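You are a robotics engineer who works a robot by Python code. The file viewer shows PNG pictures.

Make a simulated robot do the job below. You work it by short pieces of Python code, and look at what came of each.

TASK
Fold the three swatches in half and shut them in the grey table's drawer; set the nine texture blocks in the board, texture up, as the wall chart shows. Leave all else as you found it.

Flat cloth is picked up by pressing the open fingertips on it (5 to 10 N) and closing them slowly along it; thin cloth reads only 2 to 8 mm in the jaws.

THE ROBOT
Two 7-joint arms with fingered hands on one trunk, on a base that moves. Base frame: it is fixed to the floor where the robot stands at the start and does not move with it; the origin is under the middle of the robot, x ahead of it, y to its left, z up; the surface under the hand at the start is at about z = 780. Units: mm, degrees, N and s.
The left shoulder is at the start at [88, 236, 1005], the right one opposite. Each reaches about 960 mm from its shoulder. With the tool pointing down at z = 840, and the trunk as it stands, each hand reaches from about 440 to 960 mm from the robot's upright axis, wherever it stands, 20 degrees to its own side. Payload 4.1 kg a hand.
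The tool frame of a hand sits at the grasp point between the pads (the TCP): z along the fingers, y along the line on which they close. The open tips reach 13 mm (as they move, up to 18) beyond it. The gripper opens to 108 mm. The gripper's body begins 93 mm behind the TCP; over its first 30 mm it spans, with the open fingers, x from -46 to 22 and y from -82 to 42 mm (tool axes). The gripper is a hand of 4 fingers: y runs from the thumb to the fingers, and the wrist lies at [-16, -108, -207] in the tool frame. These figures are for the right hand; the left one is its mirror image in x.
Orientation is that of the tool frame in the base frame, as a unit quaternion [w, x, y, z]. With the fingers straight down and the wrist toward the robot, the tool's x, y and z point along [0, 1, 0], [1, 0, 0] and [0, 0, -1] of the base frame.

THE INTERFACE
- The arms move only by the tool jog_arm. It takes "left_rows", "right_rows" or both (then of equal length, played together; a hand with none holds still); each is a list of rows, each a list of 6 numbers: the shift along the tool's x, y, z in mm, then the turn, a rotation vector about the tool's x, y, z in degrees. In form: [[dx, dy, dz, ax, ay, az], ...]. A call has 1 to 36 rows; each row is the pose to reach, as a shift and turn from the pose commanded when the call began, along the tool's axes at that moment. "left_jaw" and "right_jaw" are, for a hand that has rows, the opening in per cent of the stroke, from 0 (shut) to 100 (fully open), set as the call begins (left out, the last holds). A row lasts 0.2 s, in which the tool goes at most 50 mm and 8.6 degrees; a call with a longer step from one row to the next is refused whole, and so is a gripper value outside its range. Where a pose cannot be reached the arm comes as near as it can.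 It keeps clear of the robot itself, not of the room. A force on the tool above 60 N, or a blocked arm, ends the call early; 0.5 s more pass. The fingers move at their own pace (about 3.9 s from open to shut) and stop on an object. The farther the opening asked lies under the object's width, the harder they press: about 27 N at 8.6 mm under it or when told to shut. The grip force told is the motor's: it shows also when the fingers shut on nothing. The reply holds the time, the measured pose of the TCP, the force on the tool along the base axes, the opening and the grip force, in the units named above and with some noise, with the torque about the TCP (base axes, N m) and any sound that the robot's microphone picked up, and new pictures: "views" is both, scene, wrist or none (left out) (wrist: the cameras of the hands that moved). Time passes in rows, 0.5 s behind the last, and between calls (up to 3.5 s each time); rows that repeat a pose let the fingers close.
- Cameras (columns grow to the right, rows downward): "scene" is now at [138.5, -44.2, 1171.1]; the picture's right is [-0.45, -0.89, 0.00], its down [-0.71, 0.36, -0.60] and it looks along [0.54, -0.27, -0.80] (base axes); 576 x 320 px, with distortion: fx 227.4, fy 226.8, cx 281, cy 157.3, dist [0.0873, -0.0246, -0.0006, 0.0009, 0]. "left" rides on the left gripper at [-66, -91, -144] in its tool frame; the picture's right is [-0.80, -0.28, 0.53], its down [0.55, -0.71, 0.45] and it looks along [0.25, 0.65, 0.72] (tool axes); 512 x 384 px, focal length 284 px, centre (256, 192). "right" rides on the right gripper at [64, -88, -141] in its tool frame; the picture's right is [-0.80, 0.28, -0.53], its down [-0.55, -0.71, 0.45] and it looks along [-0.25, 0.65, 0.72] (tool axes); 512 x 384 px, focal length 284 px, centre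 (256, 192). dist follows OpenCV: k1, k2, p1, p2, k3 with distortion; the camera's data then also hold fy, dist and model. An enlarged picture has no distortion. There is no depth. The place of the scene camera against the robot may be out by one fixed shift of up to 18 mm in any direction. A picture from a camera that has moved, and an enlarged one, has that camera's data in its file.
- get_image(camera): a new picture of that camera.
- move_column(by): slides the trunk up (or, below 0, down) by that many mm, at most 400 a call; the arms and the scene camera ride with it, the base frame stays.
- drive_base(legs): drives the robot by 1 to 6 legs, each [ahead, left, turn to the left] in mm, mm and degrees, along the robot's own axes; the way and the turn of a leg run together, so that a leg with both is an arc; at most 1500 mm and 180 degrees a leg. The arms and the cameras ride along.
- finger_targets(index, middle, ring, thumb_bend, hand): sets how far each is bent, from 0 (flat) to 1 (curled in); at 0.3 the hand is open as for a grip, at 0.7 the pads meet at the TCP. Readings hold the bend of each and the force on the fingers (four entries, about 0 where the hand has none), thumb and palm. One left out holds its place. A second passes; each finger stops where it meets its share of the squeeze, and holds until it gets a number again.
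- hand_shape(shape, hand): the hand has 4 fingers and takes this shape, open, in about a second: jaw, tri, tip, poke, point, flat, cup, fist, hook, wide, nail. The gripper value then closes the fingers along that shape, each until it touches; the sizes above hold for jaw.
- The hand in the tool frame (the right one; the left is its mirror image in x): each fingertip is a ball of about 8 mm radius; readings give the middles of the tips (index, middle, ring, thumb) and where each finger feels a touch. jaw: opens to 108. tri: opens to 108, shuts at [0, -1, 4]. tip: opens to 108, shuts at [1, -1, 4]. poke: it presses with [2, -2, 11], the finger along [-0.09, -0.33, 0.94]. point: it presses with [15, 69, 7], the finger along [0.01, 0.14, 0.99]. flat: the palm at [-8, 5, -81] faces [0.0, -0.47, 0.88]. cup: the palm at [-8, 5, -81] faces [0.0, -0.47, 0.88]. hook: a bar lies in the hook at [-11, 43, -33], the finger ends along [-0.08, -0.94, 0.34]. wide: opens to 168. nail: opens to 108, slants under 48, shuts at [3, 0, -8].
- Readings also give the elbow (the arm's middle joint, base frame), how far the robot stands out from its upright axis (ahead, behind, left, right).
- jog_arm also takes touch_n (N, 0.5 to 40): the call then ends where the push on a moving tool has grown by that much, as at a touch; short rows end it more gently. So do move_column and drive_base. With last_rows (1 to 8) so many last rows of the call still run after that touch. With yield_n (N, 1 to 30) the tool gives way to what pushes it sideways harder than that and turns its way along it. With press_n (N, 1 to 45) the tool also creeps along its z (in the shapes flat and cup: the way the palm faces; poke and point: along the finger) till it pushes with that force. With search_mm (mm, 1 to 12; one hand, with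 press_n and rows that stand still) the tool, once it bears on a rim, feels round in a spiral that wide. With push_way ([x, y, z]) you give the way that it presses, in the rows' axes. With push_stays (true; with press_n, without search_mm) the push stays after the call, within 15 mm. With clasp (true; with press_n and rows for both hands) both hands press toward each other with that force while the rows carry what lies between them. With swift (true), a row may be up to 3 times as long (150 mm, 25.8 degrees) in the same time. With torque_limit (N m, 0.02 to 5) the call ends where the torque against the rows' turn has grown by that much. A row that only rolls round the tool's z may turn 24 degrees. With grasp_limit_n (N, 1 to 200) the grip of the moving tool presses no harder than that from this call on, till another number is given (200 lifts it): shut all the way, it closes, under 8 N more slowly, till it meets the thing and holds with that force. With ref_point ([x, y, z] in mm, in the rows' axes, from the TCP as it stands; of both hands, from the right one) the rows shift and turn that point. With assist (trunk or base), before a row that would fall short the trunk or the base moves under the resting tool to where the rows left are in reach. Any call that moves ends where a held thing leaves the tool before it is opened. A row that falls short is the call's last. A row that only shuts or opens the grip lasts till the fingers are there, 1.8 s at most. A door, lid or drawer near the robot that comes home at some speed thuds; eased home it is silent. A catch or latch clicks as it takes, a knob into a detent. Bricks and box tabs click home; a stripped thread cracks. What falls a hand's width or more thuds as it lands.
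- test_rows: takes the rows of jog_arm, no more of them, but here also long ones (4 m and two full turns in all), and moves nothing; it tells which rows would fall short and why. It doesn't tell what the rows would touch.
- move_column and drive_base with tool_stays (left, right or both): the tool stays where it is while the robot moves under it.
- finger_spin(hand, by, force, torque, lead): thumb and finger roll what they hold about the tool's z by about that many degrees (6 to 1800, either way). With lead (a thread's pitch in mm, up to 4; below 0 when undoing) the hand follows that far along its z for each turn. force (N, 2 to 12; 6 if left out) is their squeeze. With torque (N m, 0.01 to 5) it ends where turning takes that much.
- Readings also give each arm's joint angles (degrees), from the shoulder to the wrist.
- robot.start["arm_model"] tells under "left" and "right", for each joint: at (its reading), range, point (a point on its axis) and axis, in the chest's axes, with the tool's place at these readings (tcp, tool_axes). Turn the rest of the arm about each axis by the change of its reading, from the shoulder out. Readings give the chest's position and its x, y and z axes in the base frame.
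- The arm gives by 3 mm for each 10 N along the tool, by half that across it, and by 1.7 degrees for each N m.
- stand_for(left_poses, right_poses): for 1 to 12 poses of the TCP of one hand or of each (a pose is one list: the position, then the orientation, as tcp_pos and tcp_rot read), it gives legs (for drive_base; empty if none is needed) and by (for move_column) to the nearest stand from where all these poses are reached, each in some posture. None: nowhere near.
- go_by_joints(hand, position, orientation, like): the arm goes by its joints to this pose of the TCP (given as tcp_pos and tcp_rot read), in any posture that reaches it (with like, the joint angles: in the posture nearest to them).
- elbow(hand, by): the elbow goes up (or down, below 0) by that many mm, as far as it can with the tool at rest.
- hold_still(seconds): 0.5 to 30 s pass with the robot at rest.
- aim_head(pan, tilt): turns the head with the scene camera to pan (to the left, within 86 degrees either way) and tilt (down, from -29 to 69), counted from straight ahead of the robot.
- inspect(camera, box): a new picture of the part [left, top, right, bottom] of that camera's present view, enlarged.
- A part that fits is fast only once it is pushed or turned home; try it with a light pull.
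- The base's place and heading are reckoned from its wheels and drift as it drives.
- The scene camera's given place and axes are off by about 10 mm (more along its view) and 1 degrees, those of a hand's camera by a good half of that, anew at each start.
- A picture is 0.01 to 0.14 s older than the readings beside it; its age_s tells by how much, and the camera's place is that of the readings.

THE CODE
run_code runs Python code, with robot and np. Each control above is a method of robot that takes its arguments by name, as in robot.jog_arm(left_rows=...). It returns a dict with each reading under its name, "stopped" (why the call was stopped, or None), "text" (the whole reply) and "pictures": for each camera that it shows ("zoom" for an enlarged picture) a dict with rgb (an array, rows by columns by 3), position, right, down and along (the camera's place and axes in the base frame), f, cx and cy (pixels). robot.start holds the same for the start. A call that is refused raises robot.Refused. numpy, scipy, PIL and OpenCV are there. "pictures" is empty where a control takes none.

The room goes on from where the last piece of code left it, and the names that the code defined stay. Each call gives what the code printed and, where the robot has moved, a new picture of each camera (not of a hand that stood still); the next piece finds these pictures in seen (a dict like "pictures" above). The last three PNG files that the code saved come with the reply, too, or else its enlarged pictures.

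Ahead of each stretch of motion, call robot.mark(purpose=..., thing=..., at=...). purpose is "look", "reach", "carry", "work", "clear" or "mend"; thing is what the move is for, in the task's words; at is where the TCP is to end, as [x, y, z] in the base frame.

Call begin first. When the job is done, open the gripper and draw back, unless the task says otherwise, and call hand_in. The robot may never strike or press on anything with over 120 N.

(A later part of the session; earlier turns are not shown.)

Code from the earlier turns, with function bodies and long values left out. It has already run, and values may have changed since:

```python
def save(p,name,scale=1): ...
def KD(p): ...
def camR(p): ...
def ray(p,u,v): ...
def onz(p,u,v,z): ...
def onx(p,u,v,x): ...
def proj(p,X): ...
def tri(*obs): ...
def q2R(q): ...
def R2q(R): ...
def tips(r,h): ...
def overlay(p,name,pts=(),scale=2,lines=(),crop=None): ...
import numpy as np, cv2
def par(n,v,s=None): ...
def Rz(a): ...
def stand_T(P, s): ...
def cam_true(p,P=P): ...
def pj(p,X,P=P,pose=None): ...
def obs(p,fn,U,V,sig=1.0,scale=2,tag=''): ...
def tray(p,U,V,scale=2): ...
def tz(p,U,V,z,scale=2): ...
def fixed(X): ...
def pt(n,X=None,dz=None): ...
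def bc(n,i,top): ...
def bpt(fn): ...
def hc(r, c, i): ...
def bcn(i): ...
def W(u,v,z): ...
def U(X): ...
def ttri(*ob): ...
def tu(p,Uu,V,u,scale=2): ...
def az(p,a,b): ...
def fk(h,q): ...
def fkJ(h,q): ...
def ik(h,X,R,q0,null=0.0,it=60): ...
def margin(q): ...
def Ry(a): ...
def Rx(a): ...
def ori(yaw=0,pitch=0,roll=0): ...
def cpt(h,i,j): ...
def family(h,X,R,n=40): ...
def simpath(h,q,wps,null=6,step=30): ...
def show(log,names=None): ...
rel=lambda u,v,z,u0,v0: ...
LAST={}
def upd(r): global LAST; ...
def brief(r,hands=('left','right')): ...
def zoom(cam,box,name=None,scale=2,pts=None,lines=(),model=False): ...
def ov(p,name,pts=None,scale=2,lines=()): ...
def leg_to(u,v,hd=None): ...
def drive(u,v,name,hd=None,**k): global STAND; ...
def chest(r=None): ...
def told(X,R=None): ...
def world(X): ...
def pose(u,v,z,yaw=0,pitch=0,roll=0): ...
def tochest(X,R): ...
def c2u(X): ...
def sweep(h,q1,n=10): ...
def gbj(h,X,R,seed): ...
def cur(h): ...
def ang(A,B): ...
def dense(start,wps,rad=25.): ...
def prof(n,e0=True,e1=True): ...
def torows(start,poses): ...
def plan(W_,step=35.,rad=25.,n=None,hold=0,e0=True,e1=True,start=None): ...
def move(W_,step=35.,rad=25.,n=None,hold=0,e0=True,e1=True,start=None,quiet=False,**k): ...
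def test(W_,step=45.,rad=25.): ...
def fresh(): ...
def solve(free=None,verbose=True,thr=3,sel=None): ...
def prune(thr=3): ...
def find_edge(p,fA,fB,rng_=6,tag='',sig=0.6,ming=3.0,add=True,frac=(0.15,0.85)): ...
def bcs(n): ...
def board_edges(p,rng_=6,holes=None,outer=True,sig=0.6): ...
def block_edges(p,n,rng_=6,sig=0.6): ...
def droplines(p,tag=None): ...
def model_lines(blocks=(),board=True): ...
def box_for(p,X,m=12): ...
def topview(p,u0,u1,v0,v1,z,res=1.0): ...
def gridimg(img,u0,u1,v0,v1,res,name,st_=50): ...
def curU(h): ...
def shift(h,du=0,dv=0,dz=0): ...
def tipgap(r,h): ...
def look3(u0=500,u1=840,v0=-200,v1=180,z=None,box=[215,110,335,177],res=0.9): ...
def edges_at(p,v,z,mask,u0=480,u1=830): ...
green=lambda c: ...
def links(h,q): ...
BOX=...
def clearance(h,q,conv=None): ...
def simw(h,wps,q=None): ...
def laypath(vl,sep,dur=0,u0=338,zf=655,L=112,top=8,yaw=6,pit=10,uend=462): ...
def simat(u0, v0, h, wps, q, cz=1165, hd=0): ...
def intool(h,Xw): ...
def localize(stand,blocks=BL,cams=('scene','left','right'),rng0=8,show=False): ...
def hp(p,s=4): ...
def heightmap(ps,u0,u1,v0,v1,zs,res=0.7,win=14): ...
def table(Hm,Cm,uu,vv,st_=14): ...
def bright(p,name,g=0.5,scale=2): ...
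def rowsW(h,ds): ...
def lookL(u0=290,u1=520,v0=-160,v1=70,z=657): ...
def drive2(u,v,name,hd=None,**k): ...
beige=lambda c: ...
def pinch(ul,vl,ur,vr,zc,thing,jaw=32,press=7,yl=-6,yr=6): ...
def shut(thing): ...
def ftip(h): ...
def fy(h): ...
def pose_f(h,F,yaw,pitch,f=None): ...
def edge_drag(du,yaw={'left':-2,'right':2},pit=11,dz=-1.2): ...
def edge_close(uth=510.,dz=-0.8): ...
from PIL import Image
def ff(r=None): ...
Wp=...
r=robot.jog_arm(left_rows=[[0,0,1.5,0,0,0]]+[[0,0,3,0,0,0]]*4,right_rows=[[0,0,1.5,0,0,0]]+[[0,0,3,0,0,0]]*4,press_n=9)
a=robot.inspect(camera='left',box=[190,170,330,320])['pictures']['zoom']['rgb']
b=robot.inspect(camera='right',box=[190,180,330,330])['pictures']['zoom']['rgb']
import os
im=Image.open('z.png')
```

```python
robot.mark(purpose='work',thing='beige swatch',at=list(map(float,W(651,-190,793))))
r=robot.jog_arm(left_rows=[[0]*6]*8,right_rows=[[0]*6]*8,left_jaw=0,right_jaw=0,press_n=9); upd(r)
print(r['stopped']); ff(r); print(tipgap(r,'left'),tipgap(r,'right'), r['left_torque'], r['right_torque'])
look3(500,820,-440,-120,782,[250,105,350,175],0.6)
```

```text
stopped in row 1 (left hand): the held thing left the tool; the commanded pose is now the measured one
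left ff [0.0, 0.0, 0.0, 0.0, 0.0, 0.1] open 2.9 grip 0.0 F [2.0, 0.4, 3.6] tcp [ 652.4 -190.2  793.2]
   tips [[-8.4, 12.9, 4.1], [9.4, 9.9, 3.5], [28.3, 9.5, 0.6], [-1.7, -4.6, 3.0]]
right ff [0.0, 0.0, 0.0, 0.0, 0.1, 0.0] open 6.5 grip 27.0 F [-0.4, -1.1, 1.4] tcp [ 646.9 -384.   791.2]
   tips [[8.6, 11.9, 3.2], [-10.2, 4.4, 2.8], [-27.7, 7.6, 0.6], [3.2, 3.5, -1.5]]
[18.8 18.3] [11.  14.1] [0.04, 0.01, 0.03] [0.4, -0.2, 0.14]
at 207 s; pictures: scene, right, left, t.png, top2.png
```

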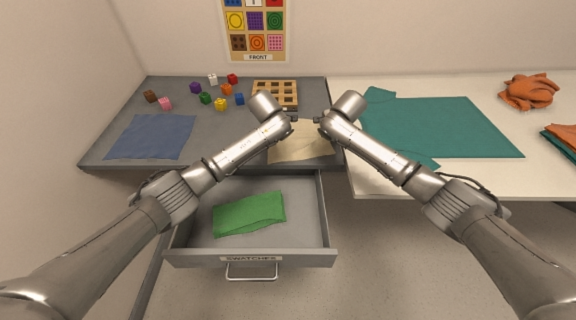

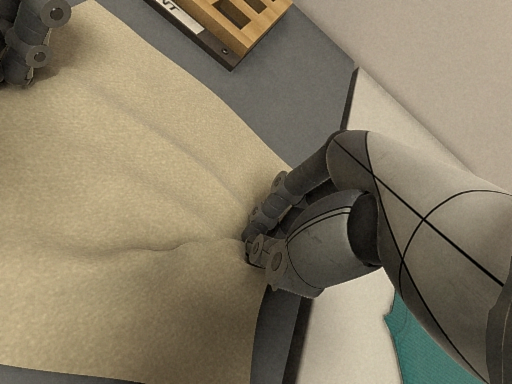

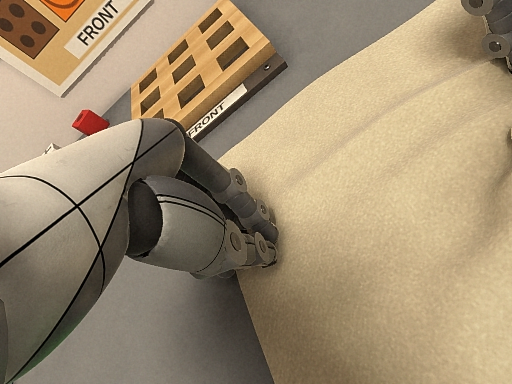

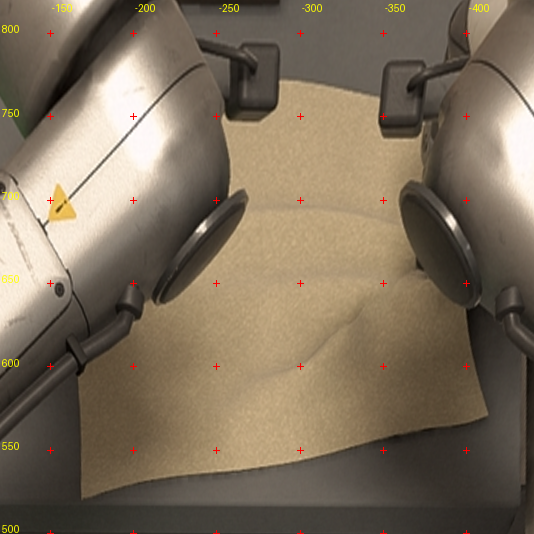

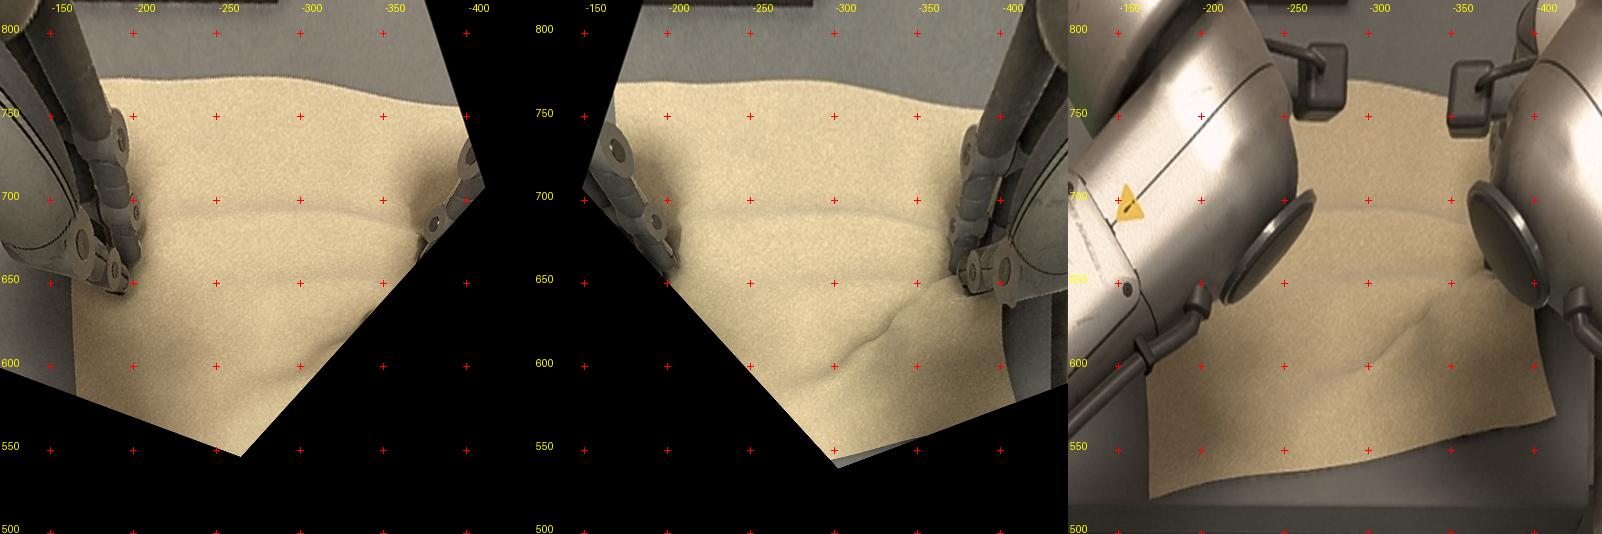

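```python
ims=[]
for c,b in [('left',[210,180,330,270]),('right',[200,190,320,280]),('left',[432,0,512,60]),('right',[0,30,100,105])]:
    ims.append(robot.inspect(camera=c,box=b)['pictures']['zoom']['rgb'])
ims=[np.array(Image.fromarray(i).resize((800,600),Image.LANCZOS)) for i in ims]
Image.fromarray(np.vstack([np.hstack(ims[:2]),np.hstack(ims[2:])])).save('z.png')
r=robot.get_image(camera='scene'); upd(r); ff(r)
```

```text
Traceback (most recent call last):
  File "code92", line 6, in <module>
    r=robot.get_image(camera='scene'); upd(r); ff(r)
                                               ~~^^^
  File "code88", line 4, in ff
    print(h,'ff',r[h+'_finger forces'],'open',r[h+'_opening'],'grip',r[h+'_finger_force'],'F',r.get(h+'_mean force',r[h+'_ft_force']),'tcp',np.round(curU(h),1))
                 ~^^^^^^^^^^^^^^^^^^^^
KeyError: 'left_finger forces'
at 207 s; pictures: z.png
```

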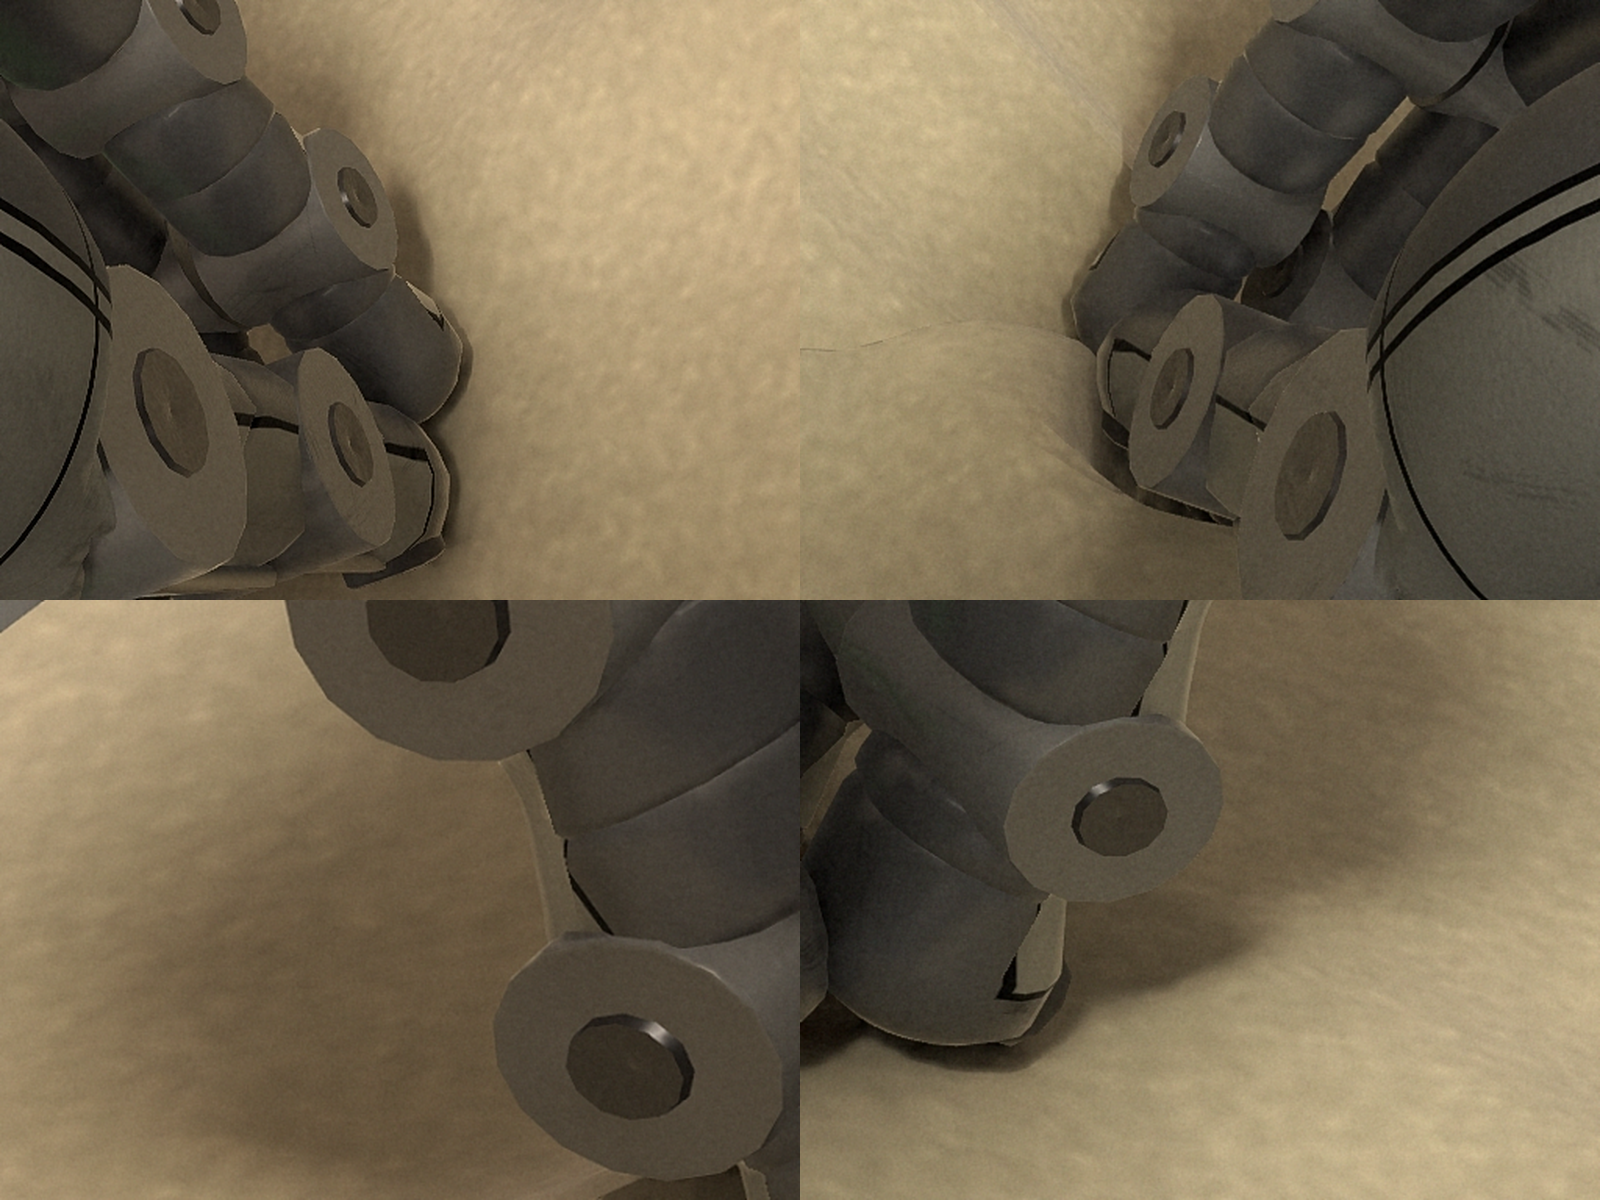

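```python
robot.mark(purpose='mend',thing='beige swatch',at=list(map(float,W(647,-384,808))))
r=move({'left':[shift('left',0,0,14)],'right':[shift('right',0,0,17)]},step=7,hold=2,left_jaw=36,quiet=True)
print(r['stopped']); ff(r); print(tipgap(r,'left'),tipgap(r,'right'))
look3(500,820,-440,-120,782,[250,105,350,175],0.6)
```

```text
stopped in row 4 (right hand): the held thing left the tool; the commanded pose is now the measured one
left ff [0.0, 0.0, 0.1, 0.1, 0.1, 0.0] open 38.9 grip 0.1 F [-0.9, 2.6, -1.6] tcp [ 652.  -190.9  805.2]
   tips [[-8.9, 27.1, 3.1], [9.8, 27.0, 4.6], [28.5, 28.9, -0.1], [1.7, -27.0, 3.0]]
right ff [0.1, 0.1, 0.1, 0.1, 0.1, 0.0] open 0.0 grip 0.0 F [0.0, -2.7, 0.1] tcp [ 646.7 -384.8  806.8]
   tips [[9.7, 13.2, 5.2], [-10.4, 1.9, 3.5], [-28.5, 3.8, 0.8], [3.3, 0.4, 0.6]]
[55.1 54.6] [15.  14.1]
at 208 s; pictures: scene, right, left, t.png, top2.png
```

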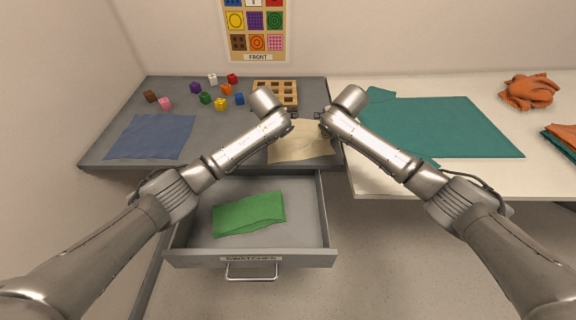

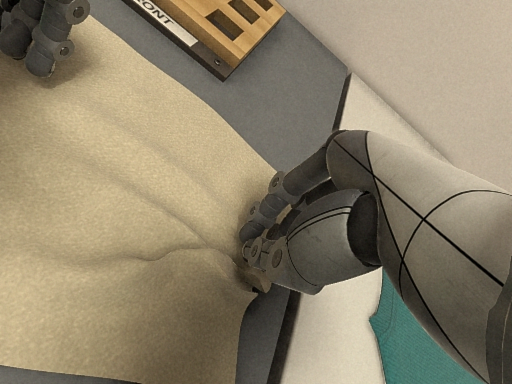

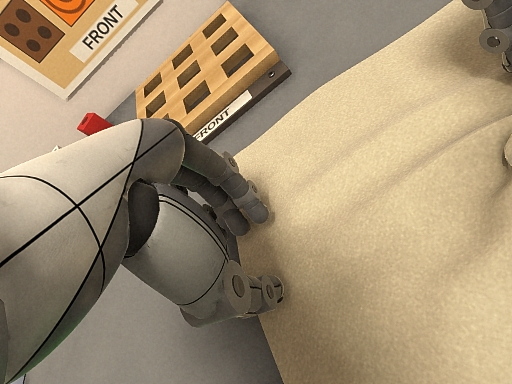

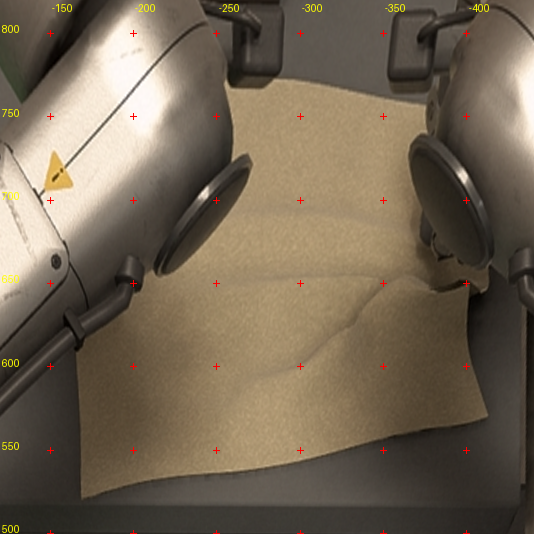

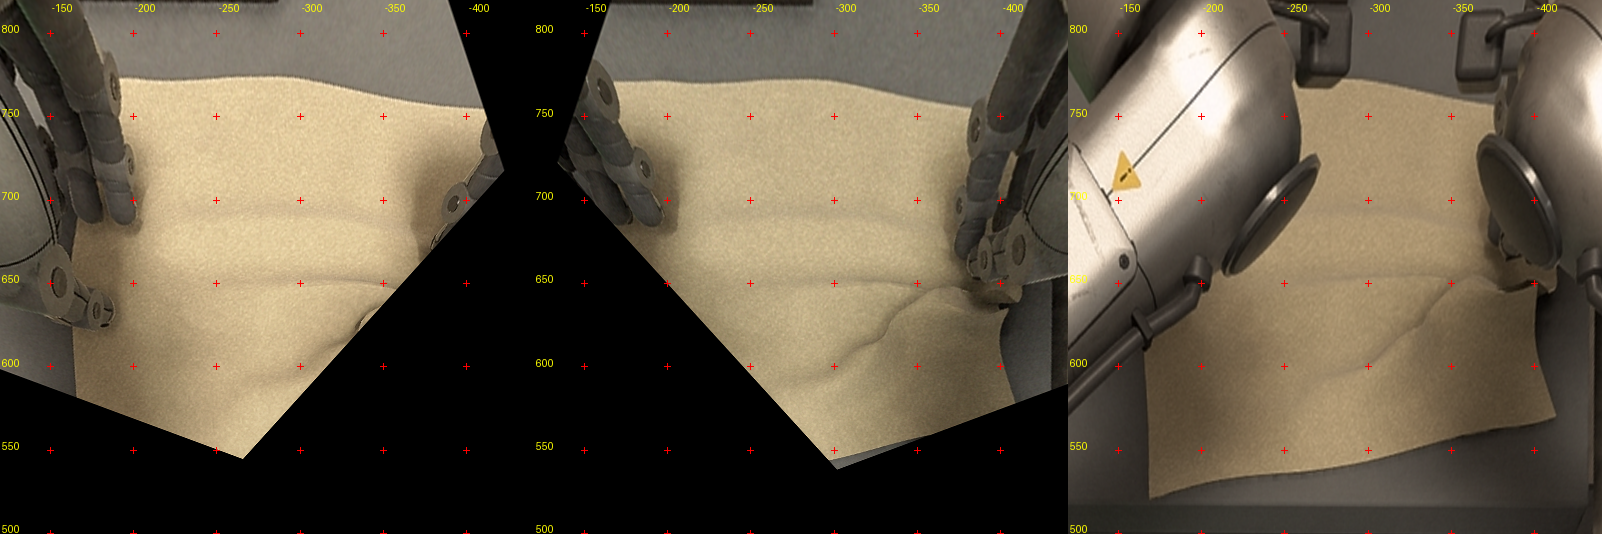

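```python
robot.mark(purpose='mend',thing='beige swatch',at=list(map(float,W(590,-391,790))))
r=robot.finger_targets(hand='right',index=0.69,middle=0.69,ring=0.5,thumb_bend=0.1); upd(r); print(r['stopped'],r['t'])
r=robot.finger_targets(hand='left',index=0.69,middle=0.69,ring=0.5,thumb_bend=0.3); upd(r); print(r['stopped'],r['t'])
ff(r); print(r['left_bend'],r['right_bend'])
print(ftip('left'),ftip('right'))
pp=pose_f('right',(598,-391,790),2,30); print(pp, U(world(pp[0])) if True else '')
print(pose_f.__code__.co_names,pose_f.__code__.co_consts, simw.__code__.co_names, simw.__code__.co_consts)
print(BOX)
```

```text
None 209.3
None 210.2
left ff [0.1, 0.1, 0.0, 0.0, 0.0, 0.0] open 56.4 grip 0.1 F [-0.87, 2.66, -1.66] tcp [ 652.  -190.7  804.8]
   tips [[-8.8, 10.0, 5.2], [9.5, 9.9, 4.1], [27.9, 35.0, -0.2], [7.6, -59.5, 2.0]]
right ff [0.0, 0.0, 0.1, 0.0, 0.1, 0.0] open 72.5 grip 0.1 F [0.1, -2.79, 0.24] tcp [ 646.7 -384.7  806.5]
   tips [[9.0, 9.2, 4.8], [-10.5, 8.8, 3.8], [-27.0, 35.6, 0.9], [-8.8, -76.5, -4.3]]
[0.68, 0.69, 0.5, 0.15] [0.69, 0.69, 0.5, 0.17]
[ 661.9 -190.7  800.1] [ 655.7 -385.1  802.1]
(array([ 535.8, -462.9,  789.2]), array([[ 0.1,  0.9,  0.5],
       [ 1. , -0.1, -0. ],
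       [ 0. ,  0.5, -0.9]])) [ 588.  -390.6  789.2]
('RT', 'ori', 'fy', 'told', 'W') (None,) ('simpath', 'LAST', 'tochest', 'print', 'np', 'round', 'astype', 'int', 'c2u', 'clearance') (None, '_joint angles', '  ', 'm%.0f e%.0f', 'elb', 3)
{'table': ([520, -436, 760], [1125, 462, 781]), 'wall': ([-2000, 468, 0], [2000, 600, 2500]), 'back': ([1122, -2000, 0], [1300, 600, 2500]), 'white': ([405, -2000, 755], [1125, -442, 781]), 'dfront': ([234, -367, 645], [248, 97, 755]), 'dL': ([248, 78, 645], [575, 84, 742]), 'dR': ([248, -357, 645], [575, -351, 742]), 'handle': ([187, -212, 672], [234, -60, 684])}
at 210 s; pictures: scene, right, left
```

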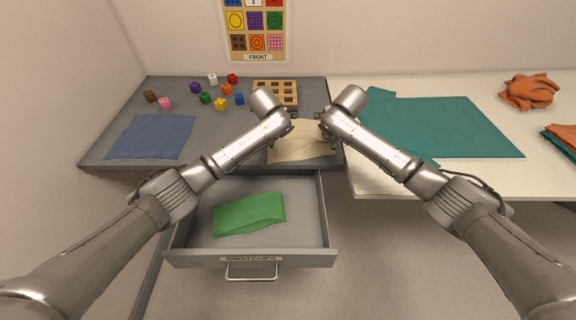

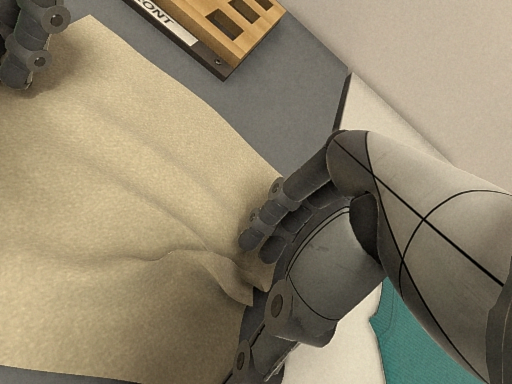

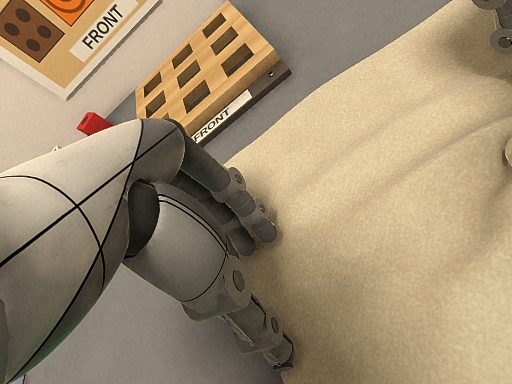

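```python
WL=[pose_f('left',(630,-190,815),-2,0),pose_f('left',(556,-190,822),-2,15),pose_f('left',(549,-190,800),-2,50),pose_f('left',(549,-190,792),-2,50),pose_f('left',(524,-190,790),-2,50)]
WR=[pose_f('right',(640,-388,816),2,0),pose_f('right',(596,-391,804),2,5),pose_f('right',(596,-391,792),2,5),pose_f('right',(549,-391,800),2,50),pose_f('right',(524,-391,790),2,50)]
simw('left',WL); simw('right',WR)
print(test({'left':WL,'right':WR}))
r=robot.inspect(camera='right',box=[160,200,320,320]); Image.fromarray(r['pictures']['zoom']['rgb']).resize((1024,768),Image.LANCZOS).save('z.png')
```

```text
left [ 51  14 -45  78  17 -79  52] m36 e0 elb [260.  44. 949.] [(129, 'elbow', 'dfront'), (139, 'upper', 'dfront'), (144, 'elbow', 'dL')]
   left [ 38  18 -51  99  -4 -80  62] m35 e0 elb [198.  89. 888.] [(72, 'elbow', 'dfront'), (82, 'upper', 'dfront'), (89, 'elbow', 'dL')]
   left [ 26  19 -58  86 -59 -56  95] m40 e0 elb [124. 108. 840.] [(-5, 'fore', 'dfront'), (18, 'wrist', 'dfront'), (67, 'fore', 'handle')]
   left [ 26  19 -58  85 -60 -56  96] m42 e0 elb [122. 107. 839.] [(-11, 'fore', 'dfront'), (15, 'wrist', 'dfront'), (61, 'fore', 'handle')]
   left [ 23  19 -58  89 -61 -57  95] m42 e0 elb [105. 113. 831.] [(-21, 'fore', 'dfront'), (-9, 'wrist', 'dfront'), (47, 'flange', 'dfront')]
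   right [ 47  30 -43  85  27 -73  47] m42 e0 elb [ 241. -587.  962.] [(156, 'fore', 'white'), (160, 'cam', 'table'), (160, 'flange', 'table')]
   right [ 39  33 -43  97  19 -73  52] m42 e0 elb [ 200. -615.  931.] [(136, 'fore', 'white'), (142, 'flange', 'table'), (143, 'cam', 'table')]
   right [ 38  33 -44  96  18 -71  52] m43 e0 elb [ 197. -614.  927.] [(126, 'fore', 'white'), (130, 'flange', 'table'), (131, 'flange', 'white')]
   right [ 10  23 -33  93 -62 -32  88] m43 e0 elb [  29. -586.  817.] [(20, 'fore', 'dR'), (20, 'wrist', 'dR'), (29, 'fore', 'dfront')]
   right [  6  23 -33  95 -65 -32  89] m46 e0 elb [   5. -588.  813.] [(13, 'fore', 'dfront'), (13, 'wrist', 'dfront'), (16, 'fore', 'dR')]
every row is in reach
left fingertips at the last pose, as now bent (base frame): [[495.0, -266.0, 790.0], [497.0, -247.0, 791.0], [513.0, -231.0, 812.0], [451.0, -243.0, 738.0]]
right fingertips at the last pose, as now bent (base frame): [[474.0, -446.0, 790.0], [471.0, -465.0, 791.0], [484.0, -483.0, 812.0], [411.0, -458.0, 730.0]]
{'stopped': None, 'text': 'every row is in reach\nleft fingertips at the last pose, as now bent (base frame): [[495.0, -266.0, 790.0], [497.0, -247.0, 791.0], [513.0, -231.0, 812.0], [451.0, -243.0, 738.0]]\nright fingertips at the last pose, as now bent (base frame): [[474.0, -446.0, 790.0], [471.0, -465.0, 791.0], [484.0, -483.0, 812.0], [411.0, -458.0, 730.0]]', 'every row is in reach': '', 'left fingertips at the last pose, as now bent (base frame)': [[495.0, -266.0, 790.0], [497.0, -247.0, 791.0], [513.0, -231.0, 812.0], [451.0, -243.0, 738.0]], 'right fingertips at the last pose, as now bent (base frame)': [[474.0, -446.0, 790.0], [471.0, -465.0, 791.0], [484.0, -483.0, 812.0], [411.0, -458.0, 730.0]], 'pictures': {}}
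at 210 s; pictures: scene, z.png
```

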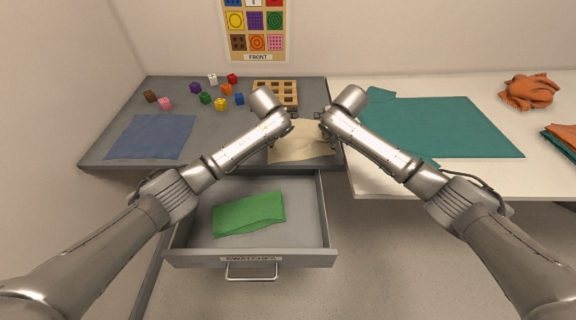

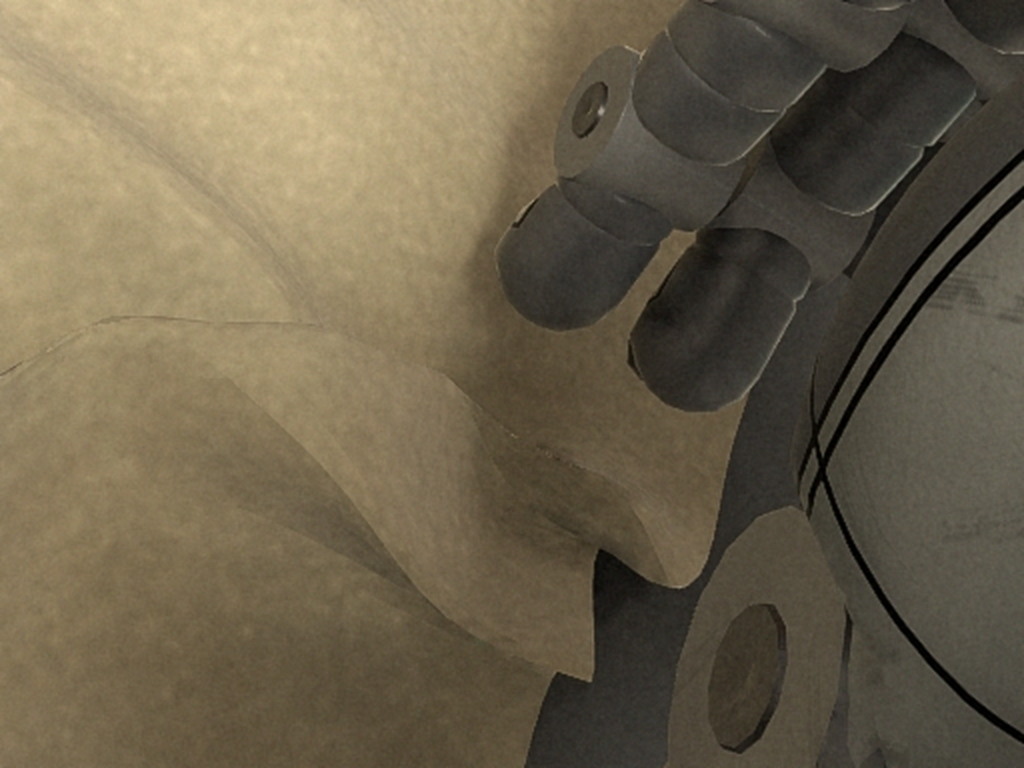

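```python
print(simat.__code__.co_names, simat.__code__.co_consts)
b=LAST['robot x, y, heading']; u0,v0=U(np.array([b[0],b[1],0]))[:2]; print(u0,v0)
for cz in [1245,1305]:
  for pit in [40,48]:
    print('cz',cz,'pitch',pit)
    for h,v,yw in [('left',-190,-2),('right',-391,2)]:
        wps=[pose_f(h,(600,v,820),yw,5),pose_f(h,(549,v,792),yw,pit),pose_f(h,(520,v,790),yw,pit)]
        simat(u0,v0,h,wps,np.array(LAST[h+'_joint angles']),cz=cz)
```

```text
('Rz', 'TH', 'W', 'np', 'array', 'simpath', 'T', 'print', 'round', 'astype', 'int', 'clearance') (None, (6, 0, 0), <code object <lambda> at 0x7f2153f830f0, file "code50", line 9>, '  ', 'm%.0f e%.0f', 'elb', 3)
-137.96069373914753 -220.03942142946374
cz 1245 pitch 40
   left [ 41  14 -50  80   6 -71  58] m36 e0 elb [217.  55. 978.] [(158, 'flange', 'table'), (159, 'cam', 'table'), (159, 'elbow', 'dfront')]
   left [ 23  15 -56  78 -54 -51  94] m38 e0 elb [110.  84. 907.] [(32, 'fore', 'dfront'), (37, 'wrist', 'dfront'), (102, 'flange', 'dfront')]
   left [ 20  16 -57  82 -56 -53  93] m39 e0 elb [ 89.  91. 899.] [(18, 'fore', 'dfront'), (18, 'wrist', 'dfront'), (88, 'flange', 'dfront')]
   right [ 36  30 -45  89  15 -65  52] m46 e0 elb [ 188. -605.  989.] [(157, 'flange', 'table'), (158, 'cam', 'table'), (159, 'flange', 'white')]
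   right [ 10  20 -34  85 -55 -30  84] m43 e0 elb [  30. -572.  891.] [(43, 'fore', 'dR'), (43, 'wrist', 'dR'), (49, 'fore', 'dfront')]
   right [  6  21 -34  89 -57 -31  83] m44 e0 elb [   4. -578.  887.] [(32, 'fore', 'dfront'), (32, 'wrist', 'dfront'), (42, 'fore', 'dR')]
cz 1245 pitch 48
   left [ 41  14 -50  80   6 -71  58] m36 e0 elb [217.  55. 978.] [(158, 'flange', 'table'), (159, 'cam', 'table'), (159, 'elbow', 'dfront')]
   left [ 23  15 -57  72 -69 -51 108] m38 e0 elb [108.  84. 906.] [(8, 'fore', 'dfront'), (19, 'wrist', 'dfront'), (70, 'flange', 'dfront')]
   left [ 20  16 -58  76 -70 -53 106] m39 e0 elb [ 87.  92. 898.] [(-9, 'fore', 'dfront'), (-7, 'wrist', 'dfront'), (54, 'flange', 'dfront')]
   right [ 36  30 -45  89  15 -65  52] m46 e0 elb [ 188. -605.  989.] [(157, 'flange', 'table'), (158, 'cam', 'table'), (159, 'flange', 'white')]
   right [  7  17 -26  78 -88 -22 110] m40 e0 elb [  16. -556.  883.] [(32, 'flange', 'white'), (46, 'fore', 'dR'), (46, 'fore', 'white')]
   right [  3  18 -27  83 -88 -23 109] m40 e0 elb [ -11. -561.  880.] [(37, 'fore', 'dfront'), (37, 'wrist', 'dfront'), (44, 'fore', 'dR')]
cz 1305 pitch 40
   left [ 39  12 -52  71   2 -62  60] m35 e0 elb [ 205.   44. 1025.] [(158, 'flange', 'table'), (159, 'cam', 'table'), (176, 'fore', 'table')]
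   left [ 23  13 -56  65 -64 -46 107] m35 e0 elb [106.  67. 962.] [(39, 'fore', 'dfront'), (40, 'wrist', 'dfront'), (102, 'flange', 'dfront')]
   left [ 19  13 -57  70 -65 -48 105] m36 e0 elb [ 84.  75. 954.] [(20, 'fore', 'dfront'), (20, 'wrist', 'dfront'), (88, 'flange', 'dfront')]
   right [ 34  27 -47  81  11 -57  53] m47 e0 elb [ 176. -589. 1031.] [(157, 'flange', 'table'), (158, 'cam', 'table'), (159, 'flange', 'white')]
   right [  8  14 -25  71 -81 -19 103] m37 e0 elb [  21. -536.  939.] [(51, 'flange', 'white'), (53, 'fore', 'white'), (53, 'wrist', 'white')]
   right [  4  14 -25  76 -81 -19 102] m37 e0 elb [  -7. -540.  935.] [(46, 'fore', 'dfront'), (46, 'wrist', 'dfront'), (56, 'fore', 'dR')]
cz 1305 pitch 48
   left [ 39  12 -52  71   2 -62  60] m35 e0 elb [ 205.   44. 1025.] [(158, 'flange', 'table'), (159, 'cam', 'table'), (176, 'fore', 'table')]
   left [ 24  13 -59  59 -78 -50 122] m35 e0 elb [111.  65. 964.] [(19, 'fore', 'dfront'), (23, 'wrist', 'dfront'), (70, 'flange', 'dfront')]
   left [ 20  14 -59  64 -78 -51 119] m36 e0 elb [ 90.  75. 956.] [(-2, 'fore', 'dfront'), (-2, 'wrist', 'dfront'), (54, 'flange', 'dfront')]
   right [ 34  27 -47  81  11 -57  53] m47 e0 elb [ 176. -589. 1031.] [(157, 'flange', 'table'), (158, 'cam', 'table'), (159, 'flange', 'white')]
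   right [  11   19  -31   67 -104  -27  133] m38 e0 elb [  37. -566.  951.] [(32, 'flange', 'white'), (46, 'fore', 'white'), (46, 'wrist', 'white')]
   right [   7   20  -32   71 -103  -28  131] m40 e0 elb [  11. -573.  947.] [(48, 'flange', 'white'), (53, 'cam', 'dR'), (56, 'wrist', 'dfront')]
at 210 s; pictures: none, as the robot has not moved
```

```python
robot.mark(purpose='mend',thing='beige swatch',at=list(map(float,W(540,-391,792))))
Wp={'left':[pose_f('left',(640,-190,812),-2,0),pose_f('left',(600,-190,818),-2,4),pose_f('left',(575,-190,818),-2,8)],
    'right':[pose_f('right',(648,-386,816),2,0),pose_f('right',(600,-391,812),2,4),pose_f('right',(596,-391,790.5),2,4)]}
r=move(Wp,step=20,rad=12,quiet=True)
print(r['stopped'],r['right_ft_force'],ftip('right'))
r=robot.jog_arm(right_rows=[[0,0,1,0,0,0]]+[[0,0,1.5,0,0,0]]*2,press_n=4); upd(r)
print(r['stopped'],r.get('right_mean force'),ftip('right'))
F0=ftip('right')
r=move({'right':[pose_f('right',(F0[0]-42,-392,F0[2]-0.8),2,4)]},step=16,quiet=True)
print(r['stopped'],r['right_ft_force'],ftip('right'))
look3(480,820,-440,-120,782,[250,105,350,185],0.6)
```

```text
None [-0.3, -1.8, 1.2] [ 595.3 -391.3  790.7]
None None [ 595.6 -391.1  789.2]
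None [3.1, -2.3, 4.6] [ 557.2 -391.5  788.5]
at 214 s; pictures: scene, right, left, t.png, top2.png
```

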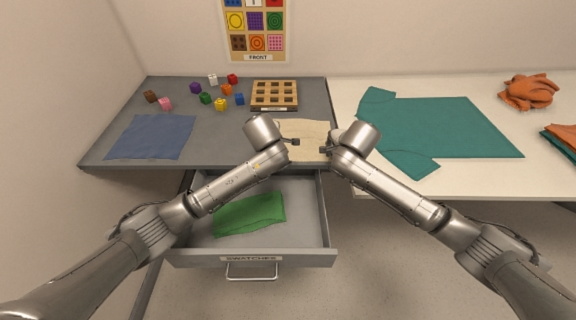

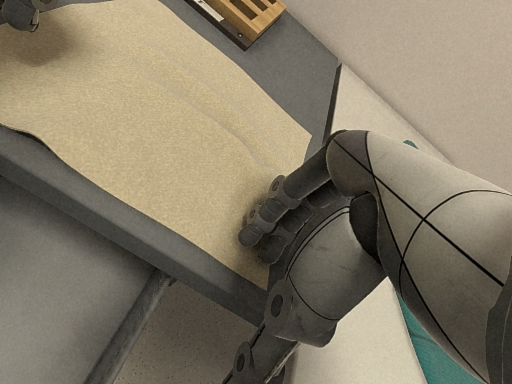

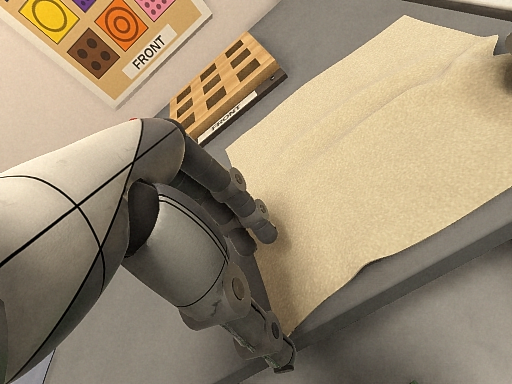

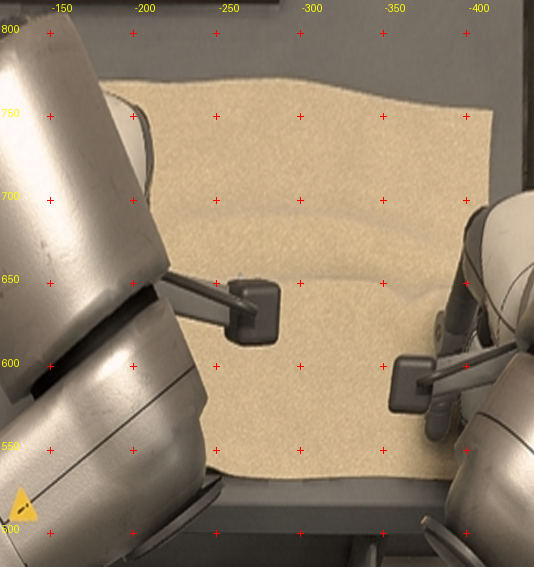

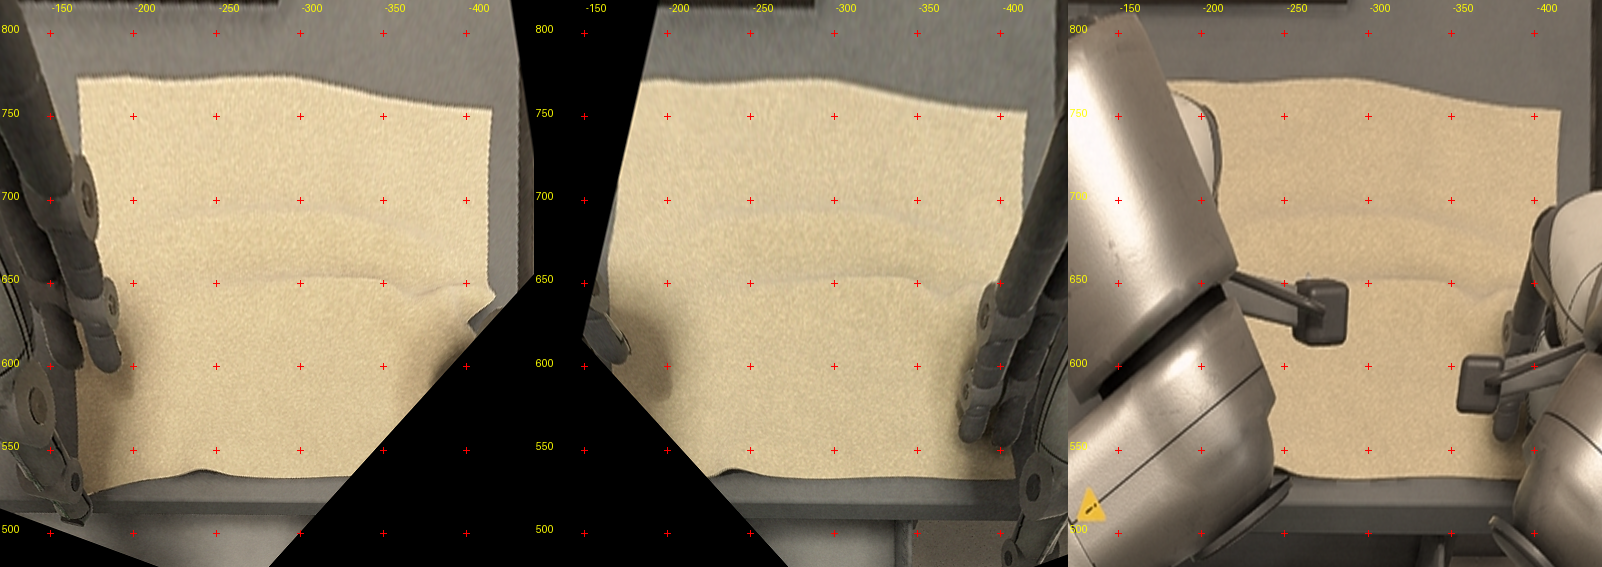

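```python
for pit in [35,38]:
    WL=[pose_f('left',(556,-190,812),-2,20),pose_f('left',(548,-190,792),-2,pit),pose_f('left',(524,-190,790),-2,pit),pose_f('left',(515,-190,792),-2,pit)]
    WR=[pose_f('right',(548,-391,789),2,20),pose_f('right',(524,-391,789),2,pit),pose_f('right',(515,-391,792),2,pit)]
    simw('left',WL); simw('right',WR)
print(LAST['left_elbow'],U(np.array(LAST['left_elbow'])),LAST['left_joint angles'])
print(LAST['left_fingertips'],LAST['right_fingertips'])
```

```text
left [ 35  18 -52  98 -11 -75  64] m36 e0 elb [182.  91. 876.] [(67, 'elbow', 'dfront'), (77, 'upper', 'dfront'), (83, 'fore', 'dfront')]
   left [ 28  18 -56  93 -35 -62  77] m41 e0 elb [139. 102. 848.] [(38, 'fore', 'dfront'), (55, 'wrist', 'dfront'), (68, 'elbow', 'dfront')]
   left [ 26  19 -57  97 -36 -64  77] m41 e0 elb [124. 107. 841.] [(34, 'fore', 'dfront'), (41, 'wrist', 'dfront'), (75, 'elbow', 'dfront')]
   left [ 25  19 -57  98 -37 -65  76] m42 e0 elb [118. 108. 838.] [(34, 'fore', 'dfront'), (40, 'wrist', 'dfront'), (78, 'elbow', 'dfront')]
   right [ 25  33 -44 106  -5 -64  59] m38 e0 elb [ 118. -632.  877.] [(98, 'flange', 'white'), (105, 'fore', 'white'), (105, 'wrist', 'white')]
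   right [ 14  30 -42 105 -31 -50  69] m37 e0 elb [  50. -624.  842.] [(45, 'fore', 'dfront'), (45, 'wrist', 'dfront'), (53, 'fore', 'dR')]
   right [ 13  31 -42 107 -31 -51  68] m37 e0 elb [  44. -627.  841.] [(45, 'fore', 'dfront'), (45, 'wrist', 'dfront'), (55, 'fore', 'dR')]
   left [ 35  18 -52  98 -11 -75  64] m36 e0 elb [182.  91. 876.] [(67, 'elbow', 'dfront'), (77, 'upper', 'dfront'), (83, 'fore', 'dfront')]
   left [ 27  18 -56  92 -40 -60  80] m41 e0 elb [133. 103. 845.] [(28, 'fore', 'dfront'), (44, 'wrist', 'dfront'), (70, 'elbow', 'dfront')]
   left [ 25  19 -57  95 -41 -62  80] m41 e0 elb [118. 108. 838.] [(22, 'fore', 'dfront'), (28, 'wrist', 'dfront'), (78, 'elbow', 'dfront')]
   left [ 24  19 -57  97 -42 -63  79] m42 e0 elb [112. 109. 835.] [(23, 'fore', 'dfront'), (27, 'wrist', 'dfront'), (81, 'elbow', 'dfront')]
   right [ 25  33 -44 106  -5 -64  59] m38 e0 elb [ 118. -632.  877.] [(98, 'flange', 'white'), (105, 'fore', 'white'), (105, 'wrist', 'white')]
   right [ 12  29 -40 104 -36 -46  71] m37 e0 elb [  40. -619.  836.] [(33, 'fore', 'dfront'), (33, 'wrist', 'dfront'), (41, 'fore', 'dR')]
   right [ 11  30 -41 106 -37 -47  71] m38 e0 elb [  34. -621.  835.] [(32, 'fore', 'dfront'), (32, 'wrist', 'dfront'), (44, 'fore', 'dR')]
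[222.0, 43.0, 905.0] [215.   70.1 905. ] [42.1, 16.3, -47.3, 94.4, 5.1, -82.2, 57.5]
[[-8.1, 9.2, 5.1], [10.1, 9.9, 3.6], [27.9, 35.0, -0.2], [7.3, -61.3, 2.2]] [[8.9, 13.2, 6.7], [-10.5, 8.8, 3.8], [-27.0, 35.6, 0.9], [-9.1, -76.8, -5.3]]
at 214 s; pictures: none, as the robot has not moved
```

```python
robot.mark(purpose='reach',thing='beige swatch',at=list(map(float,W(540,-191,788))))
r=move({'left':[pose_f('left',(556,-191,813),-2,18),pose_f('left',(550,-191,802),-2,36),pose_f('left',(549,-191,792),-2,38)]},step=14,rad=8,quiet=True)
print(r['stopped'],r['left_ft_force'],ftip('left'))
def down_way(h):
    R=q2R(LAST[h+'_tcp_rot']); return (R.T@np.array([0,0,-1.]))
d=down_way('left')
r=robot.jog_arm(left_rows=[list(d*1.0)+[0,0,0]]+[list(d*1.5)+[0,0,0]]*2,press_n=4,push_way=list(map(float,d))); upd(r)
print(r['stopped'],r['left_ft_force'],ftip('left'),ftip('right'))
FL=ftip('left'); FR=ftip('right')
robot.mark(purpose='work',thing='beige swatch',at=list(map(float,W(515,-191,786))))
r=move({'left':[pose_f('left',(523.5,-191,FL[2]-0.8),-2,38)],'right':[pose_f('right',(523.5,-391.5,FR[2]-0.3),2,38)]},n=5,quiet=True)
print(r['stopped'],r['left_ft_force'],r['right_ft_force'],ftip('left'),ftip('right'))
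print(r['left_fingertips'],r['right_fingertips'])
def tipzoom(name='z.png',bl=[190,160,350,280],br=[160,165,320,285]):
    a=robot.inspect(camera='left',box=bl)['pictures']['zoom']['rgb']
    b=robot.inspect(camera='right',box=br)['pictures']['zoom']['rgb']
    ims=[np.array(Image.fromarray(i).resize((800,600),Image.LANCZOS)) for i in (a,b)]
    Image.fromarray(np.hstack(ims)).save(name)
tipzoom()
look3(480,820,-440,-120,782,[250,105,350,185],0.6)
```

```text
None [-0.6, 2.4, 0.6] [ 549.3 -191.2  792. ]
None [-0.2, 2.6, 2.1] [ 549.4 -191.7  788.7] [ 557.  -391.5  788.5]
Traceback (most recent call last):
  File "code99", line 11, in <module>
    r=move({'left':[pose_f('left',(523.5,-191,FL[2]-0.8),-2,38)],'right':[pose_f('right',(523.5,-391.5,FR[2]-0.3),2,38)]},n=5,quiet=True)
Refused: row 2 steps farther than a row can; nothing moved
at 219 s; pictures: scene, left
```

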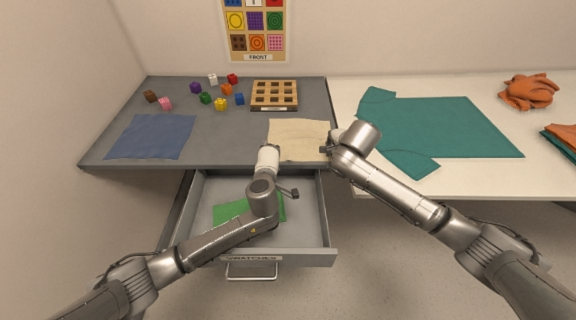

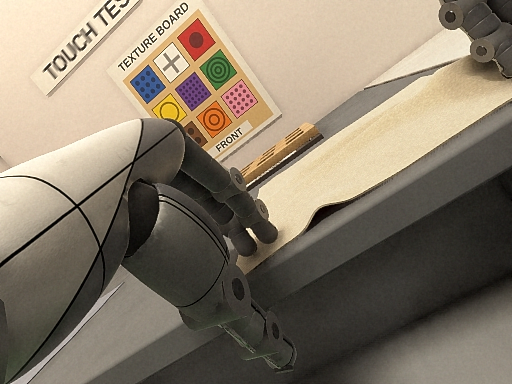

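```python
FL=ftip('left'); FR=ftip('right')
pl=[pose_f('left',(FL[0]+(523.5-FL[0])*s,-191.5,FL[2]-0.8),-2,38) for s in [0,0.05,0.35,0.72,1]]
pr=[pose_f('right',(FR[0]+(523.5-FR[0])*s,-391.5,FR[2]-0.5),2,4+34*s2) for s,s2 in zip([0.15,0.35,0.57,0.8,1],[0.2,0.42,0.64,0.84,1])]
rl=torows(cur('left'),pl); rr=torows(cur('right'),pr)
print(np.round(rl,1)); print(np.round(rr,1))
r=robot.jog_arm(left_rows=rl,right_rows=rr); upd(r)
print(r['stopped'],r['left_ft_force'],r['right_ft_force'],ftip('left'),ftip('right'))
print(r['left_fingertips'],r['right_fingertips'])
def tipzoom(name='z.png',bl=[190,160,350,280],br=[160,165,320,285]):
    a=robot.inspect(camera='left',box=bl)['pictures']['zoom']['rgb']
    b=robot.inspect(camera='right',box=br)['pictures']['zoom']['rgb']
    ims=[np.array(Image.fromarray(i).resize((800,600),Image.LANCZOS)) for i in (a,b)]
    Image.fromarray(np.hstack(ims)).save(name)
look3(480,820,-440,-120,782,[250,105,350,185],0.6)
tipzoom(bl=[190,195,350,315],br=[160,195,320,315])
```

```text
[[  0.2  -0.5   0.6   0.1   0.1  -0.2]
 [  0.1  -1.5  -0.2   0.1   0.1  -0.2]
 [ -0.2  -7.6  -5.    0.1   0.1  -0.2]
 [ -0.6 -15.1 -10.9   0.1   0.1  -0.2]
 [ -0.8 -20.8 -15.4   0.1   0.1  -0.2]]
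[[  0.1  -5.6   1.4  -6.5  -0.1  -0.2]
 [  0.3 -12.7   2.4 -14.   -0.1  -0.2]
 [  0.6 -20.2   3.5 -21.5  -0.1  -0.2]
 [  0.8 -27.9   4.3 -28.3  -0.1  -0.2]
 [  1.  -34.5   5.  -33.7  -0.   -0.2]]
None [1.5, 2.7, -0.3] [-0.3, -3.1, 5.3] [ 524.2 -192.3  788.8] [ 523.4 -391.5  788. ]
[[-8.1, 9.2, 5.1], [8.9, 12.8, 5.0], [27.9, 35.0, -0.2], [7.3, -61.3, 2.2]] [[9.2, 11.7, 4.9], [-10.2, 12.0, 5.1], [-27.0, 35.6, 0.9], [-9.1, -76.8, -5.3]]
at 220 s; pictures: scene, right, left, t.png, top2.png, z.png
```

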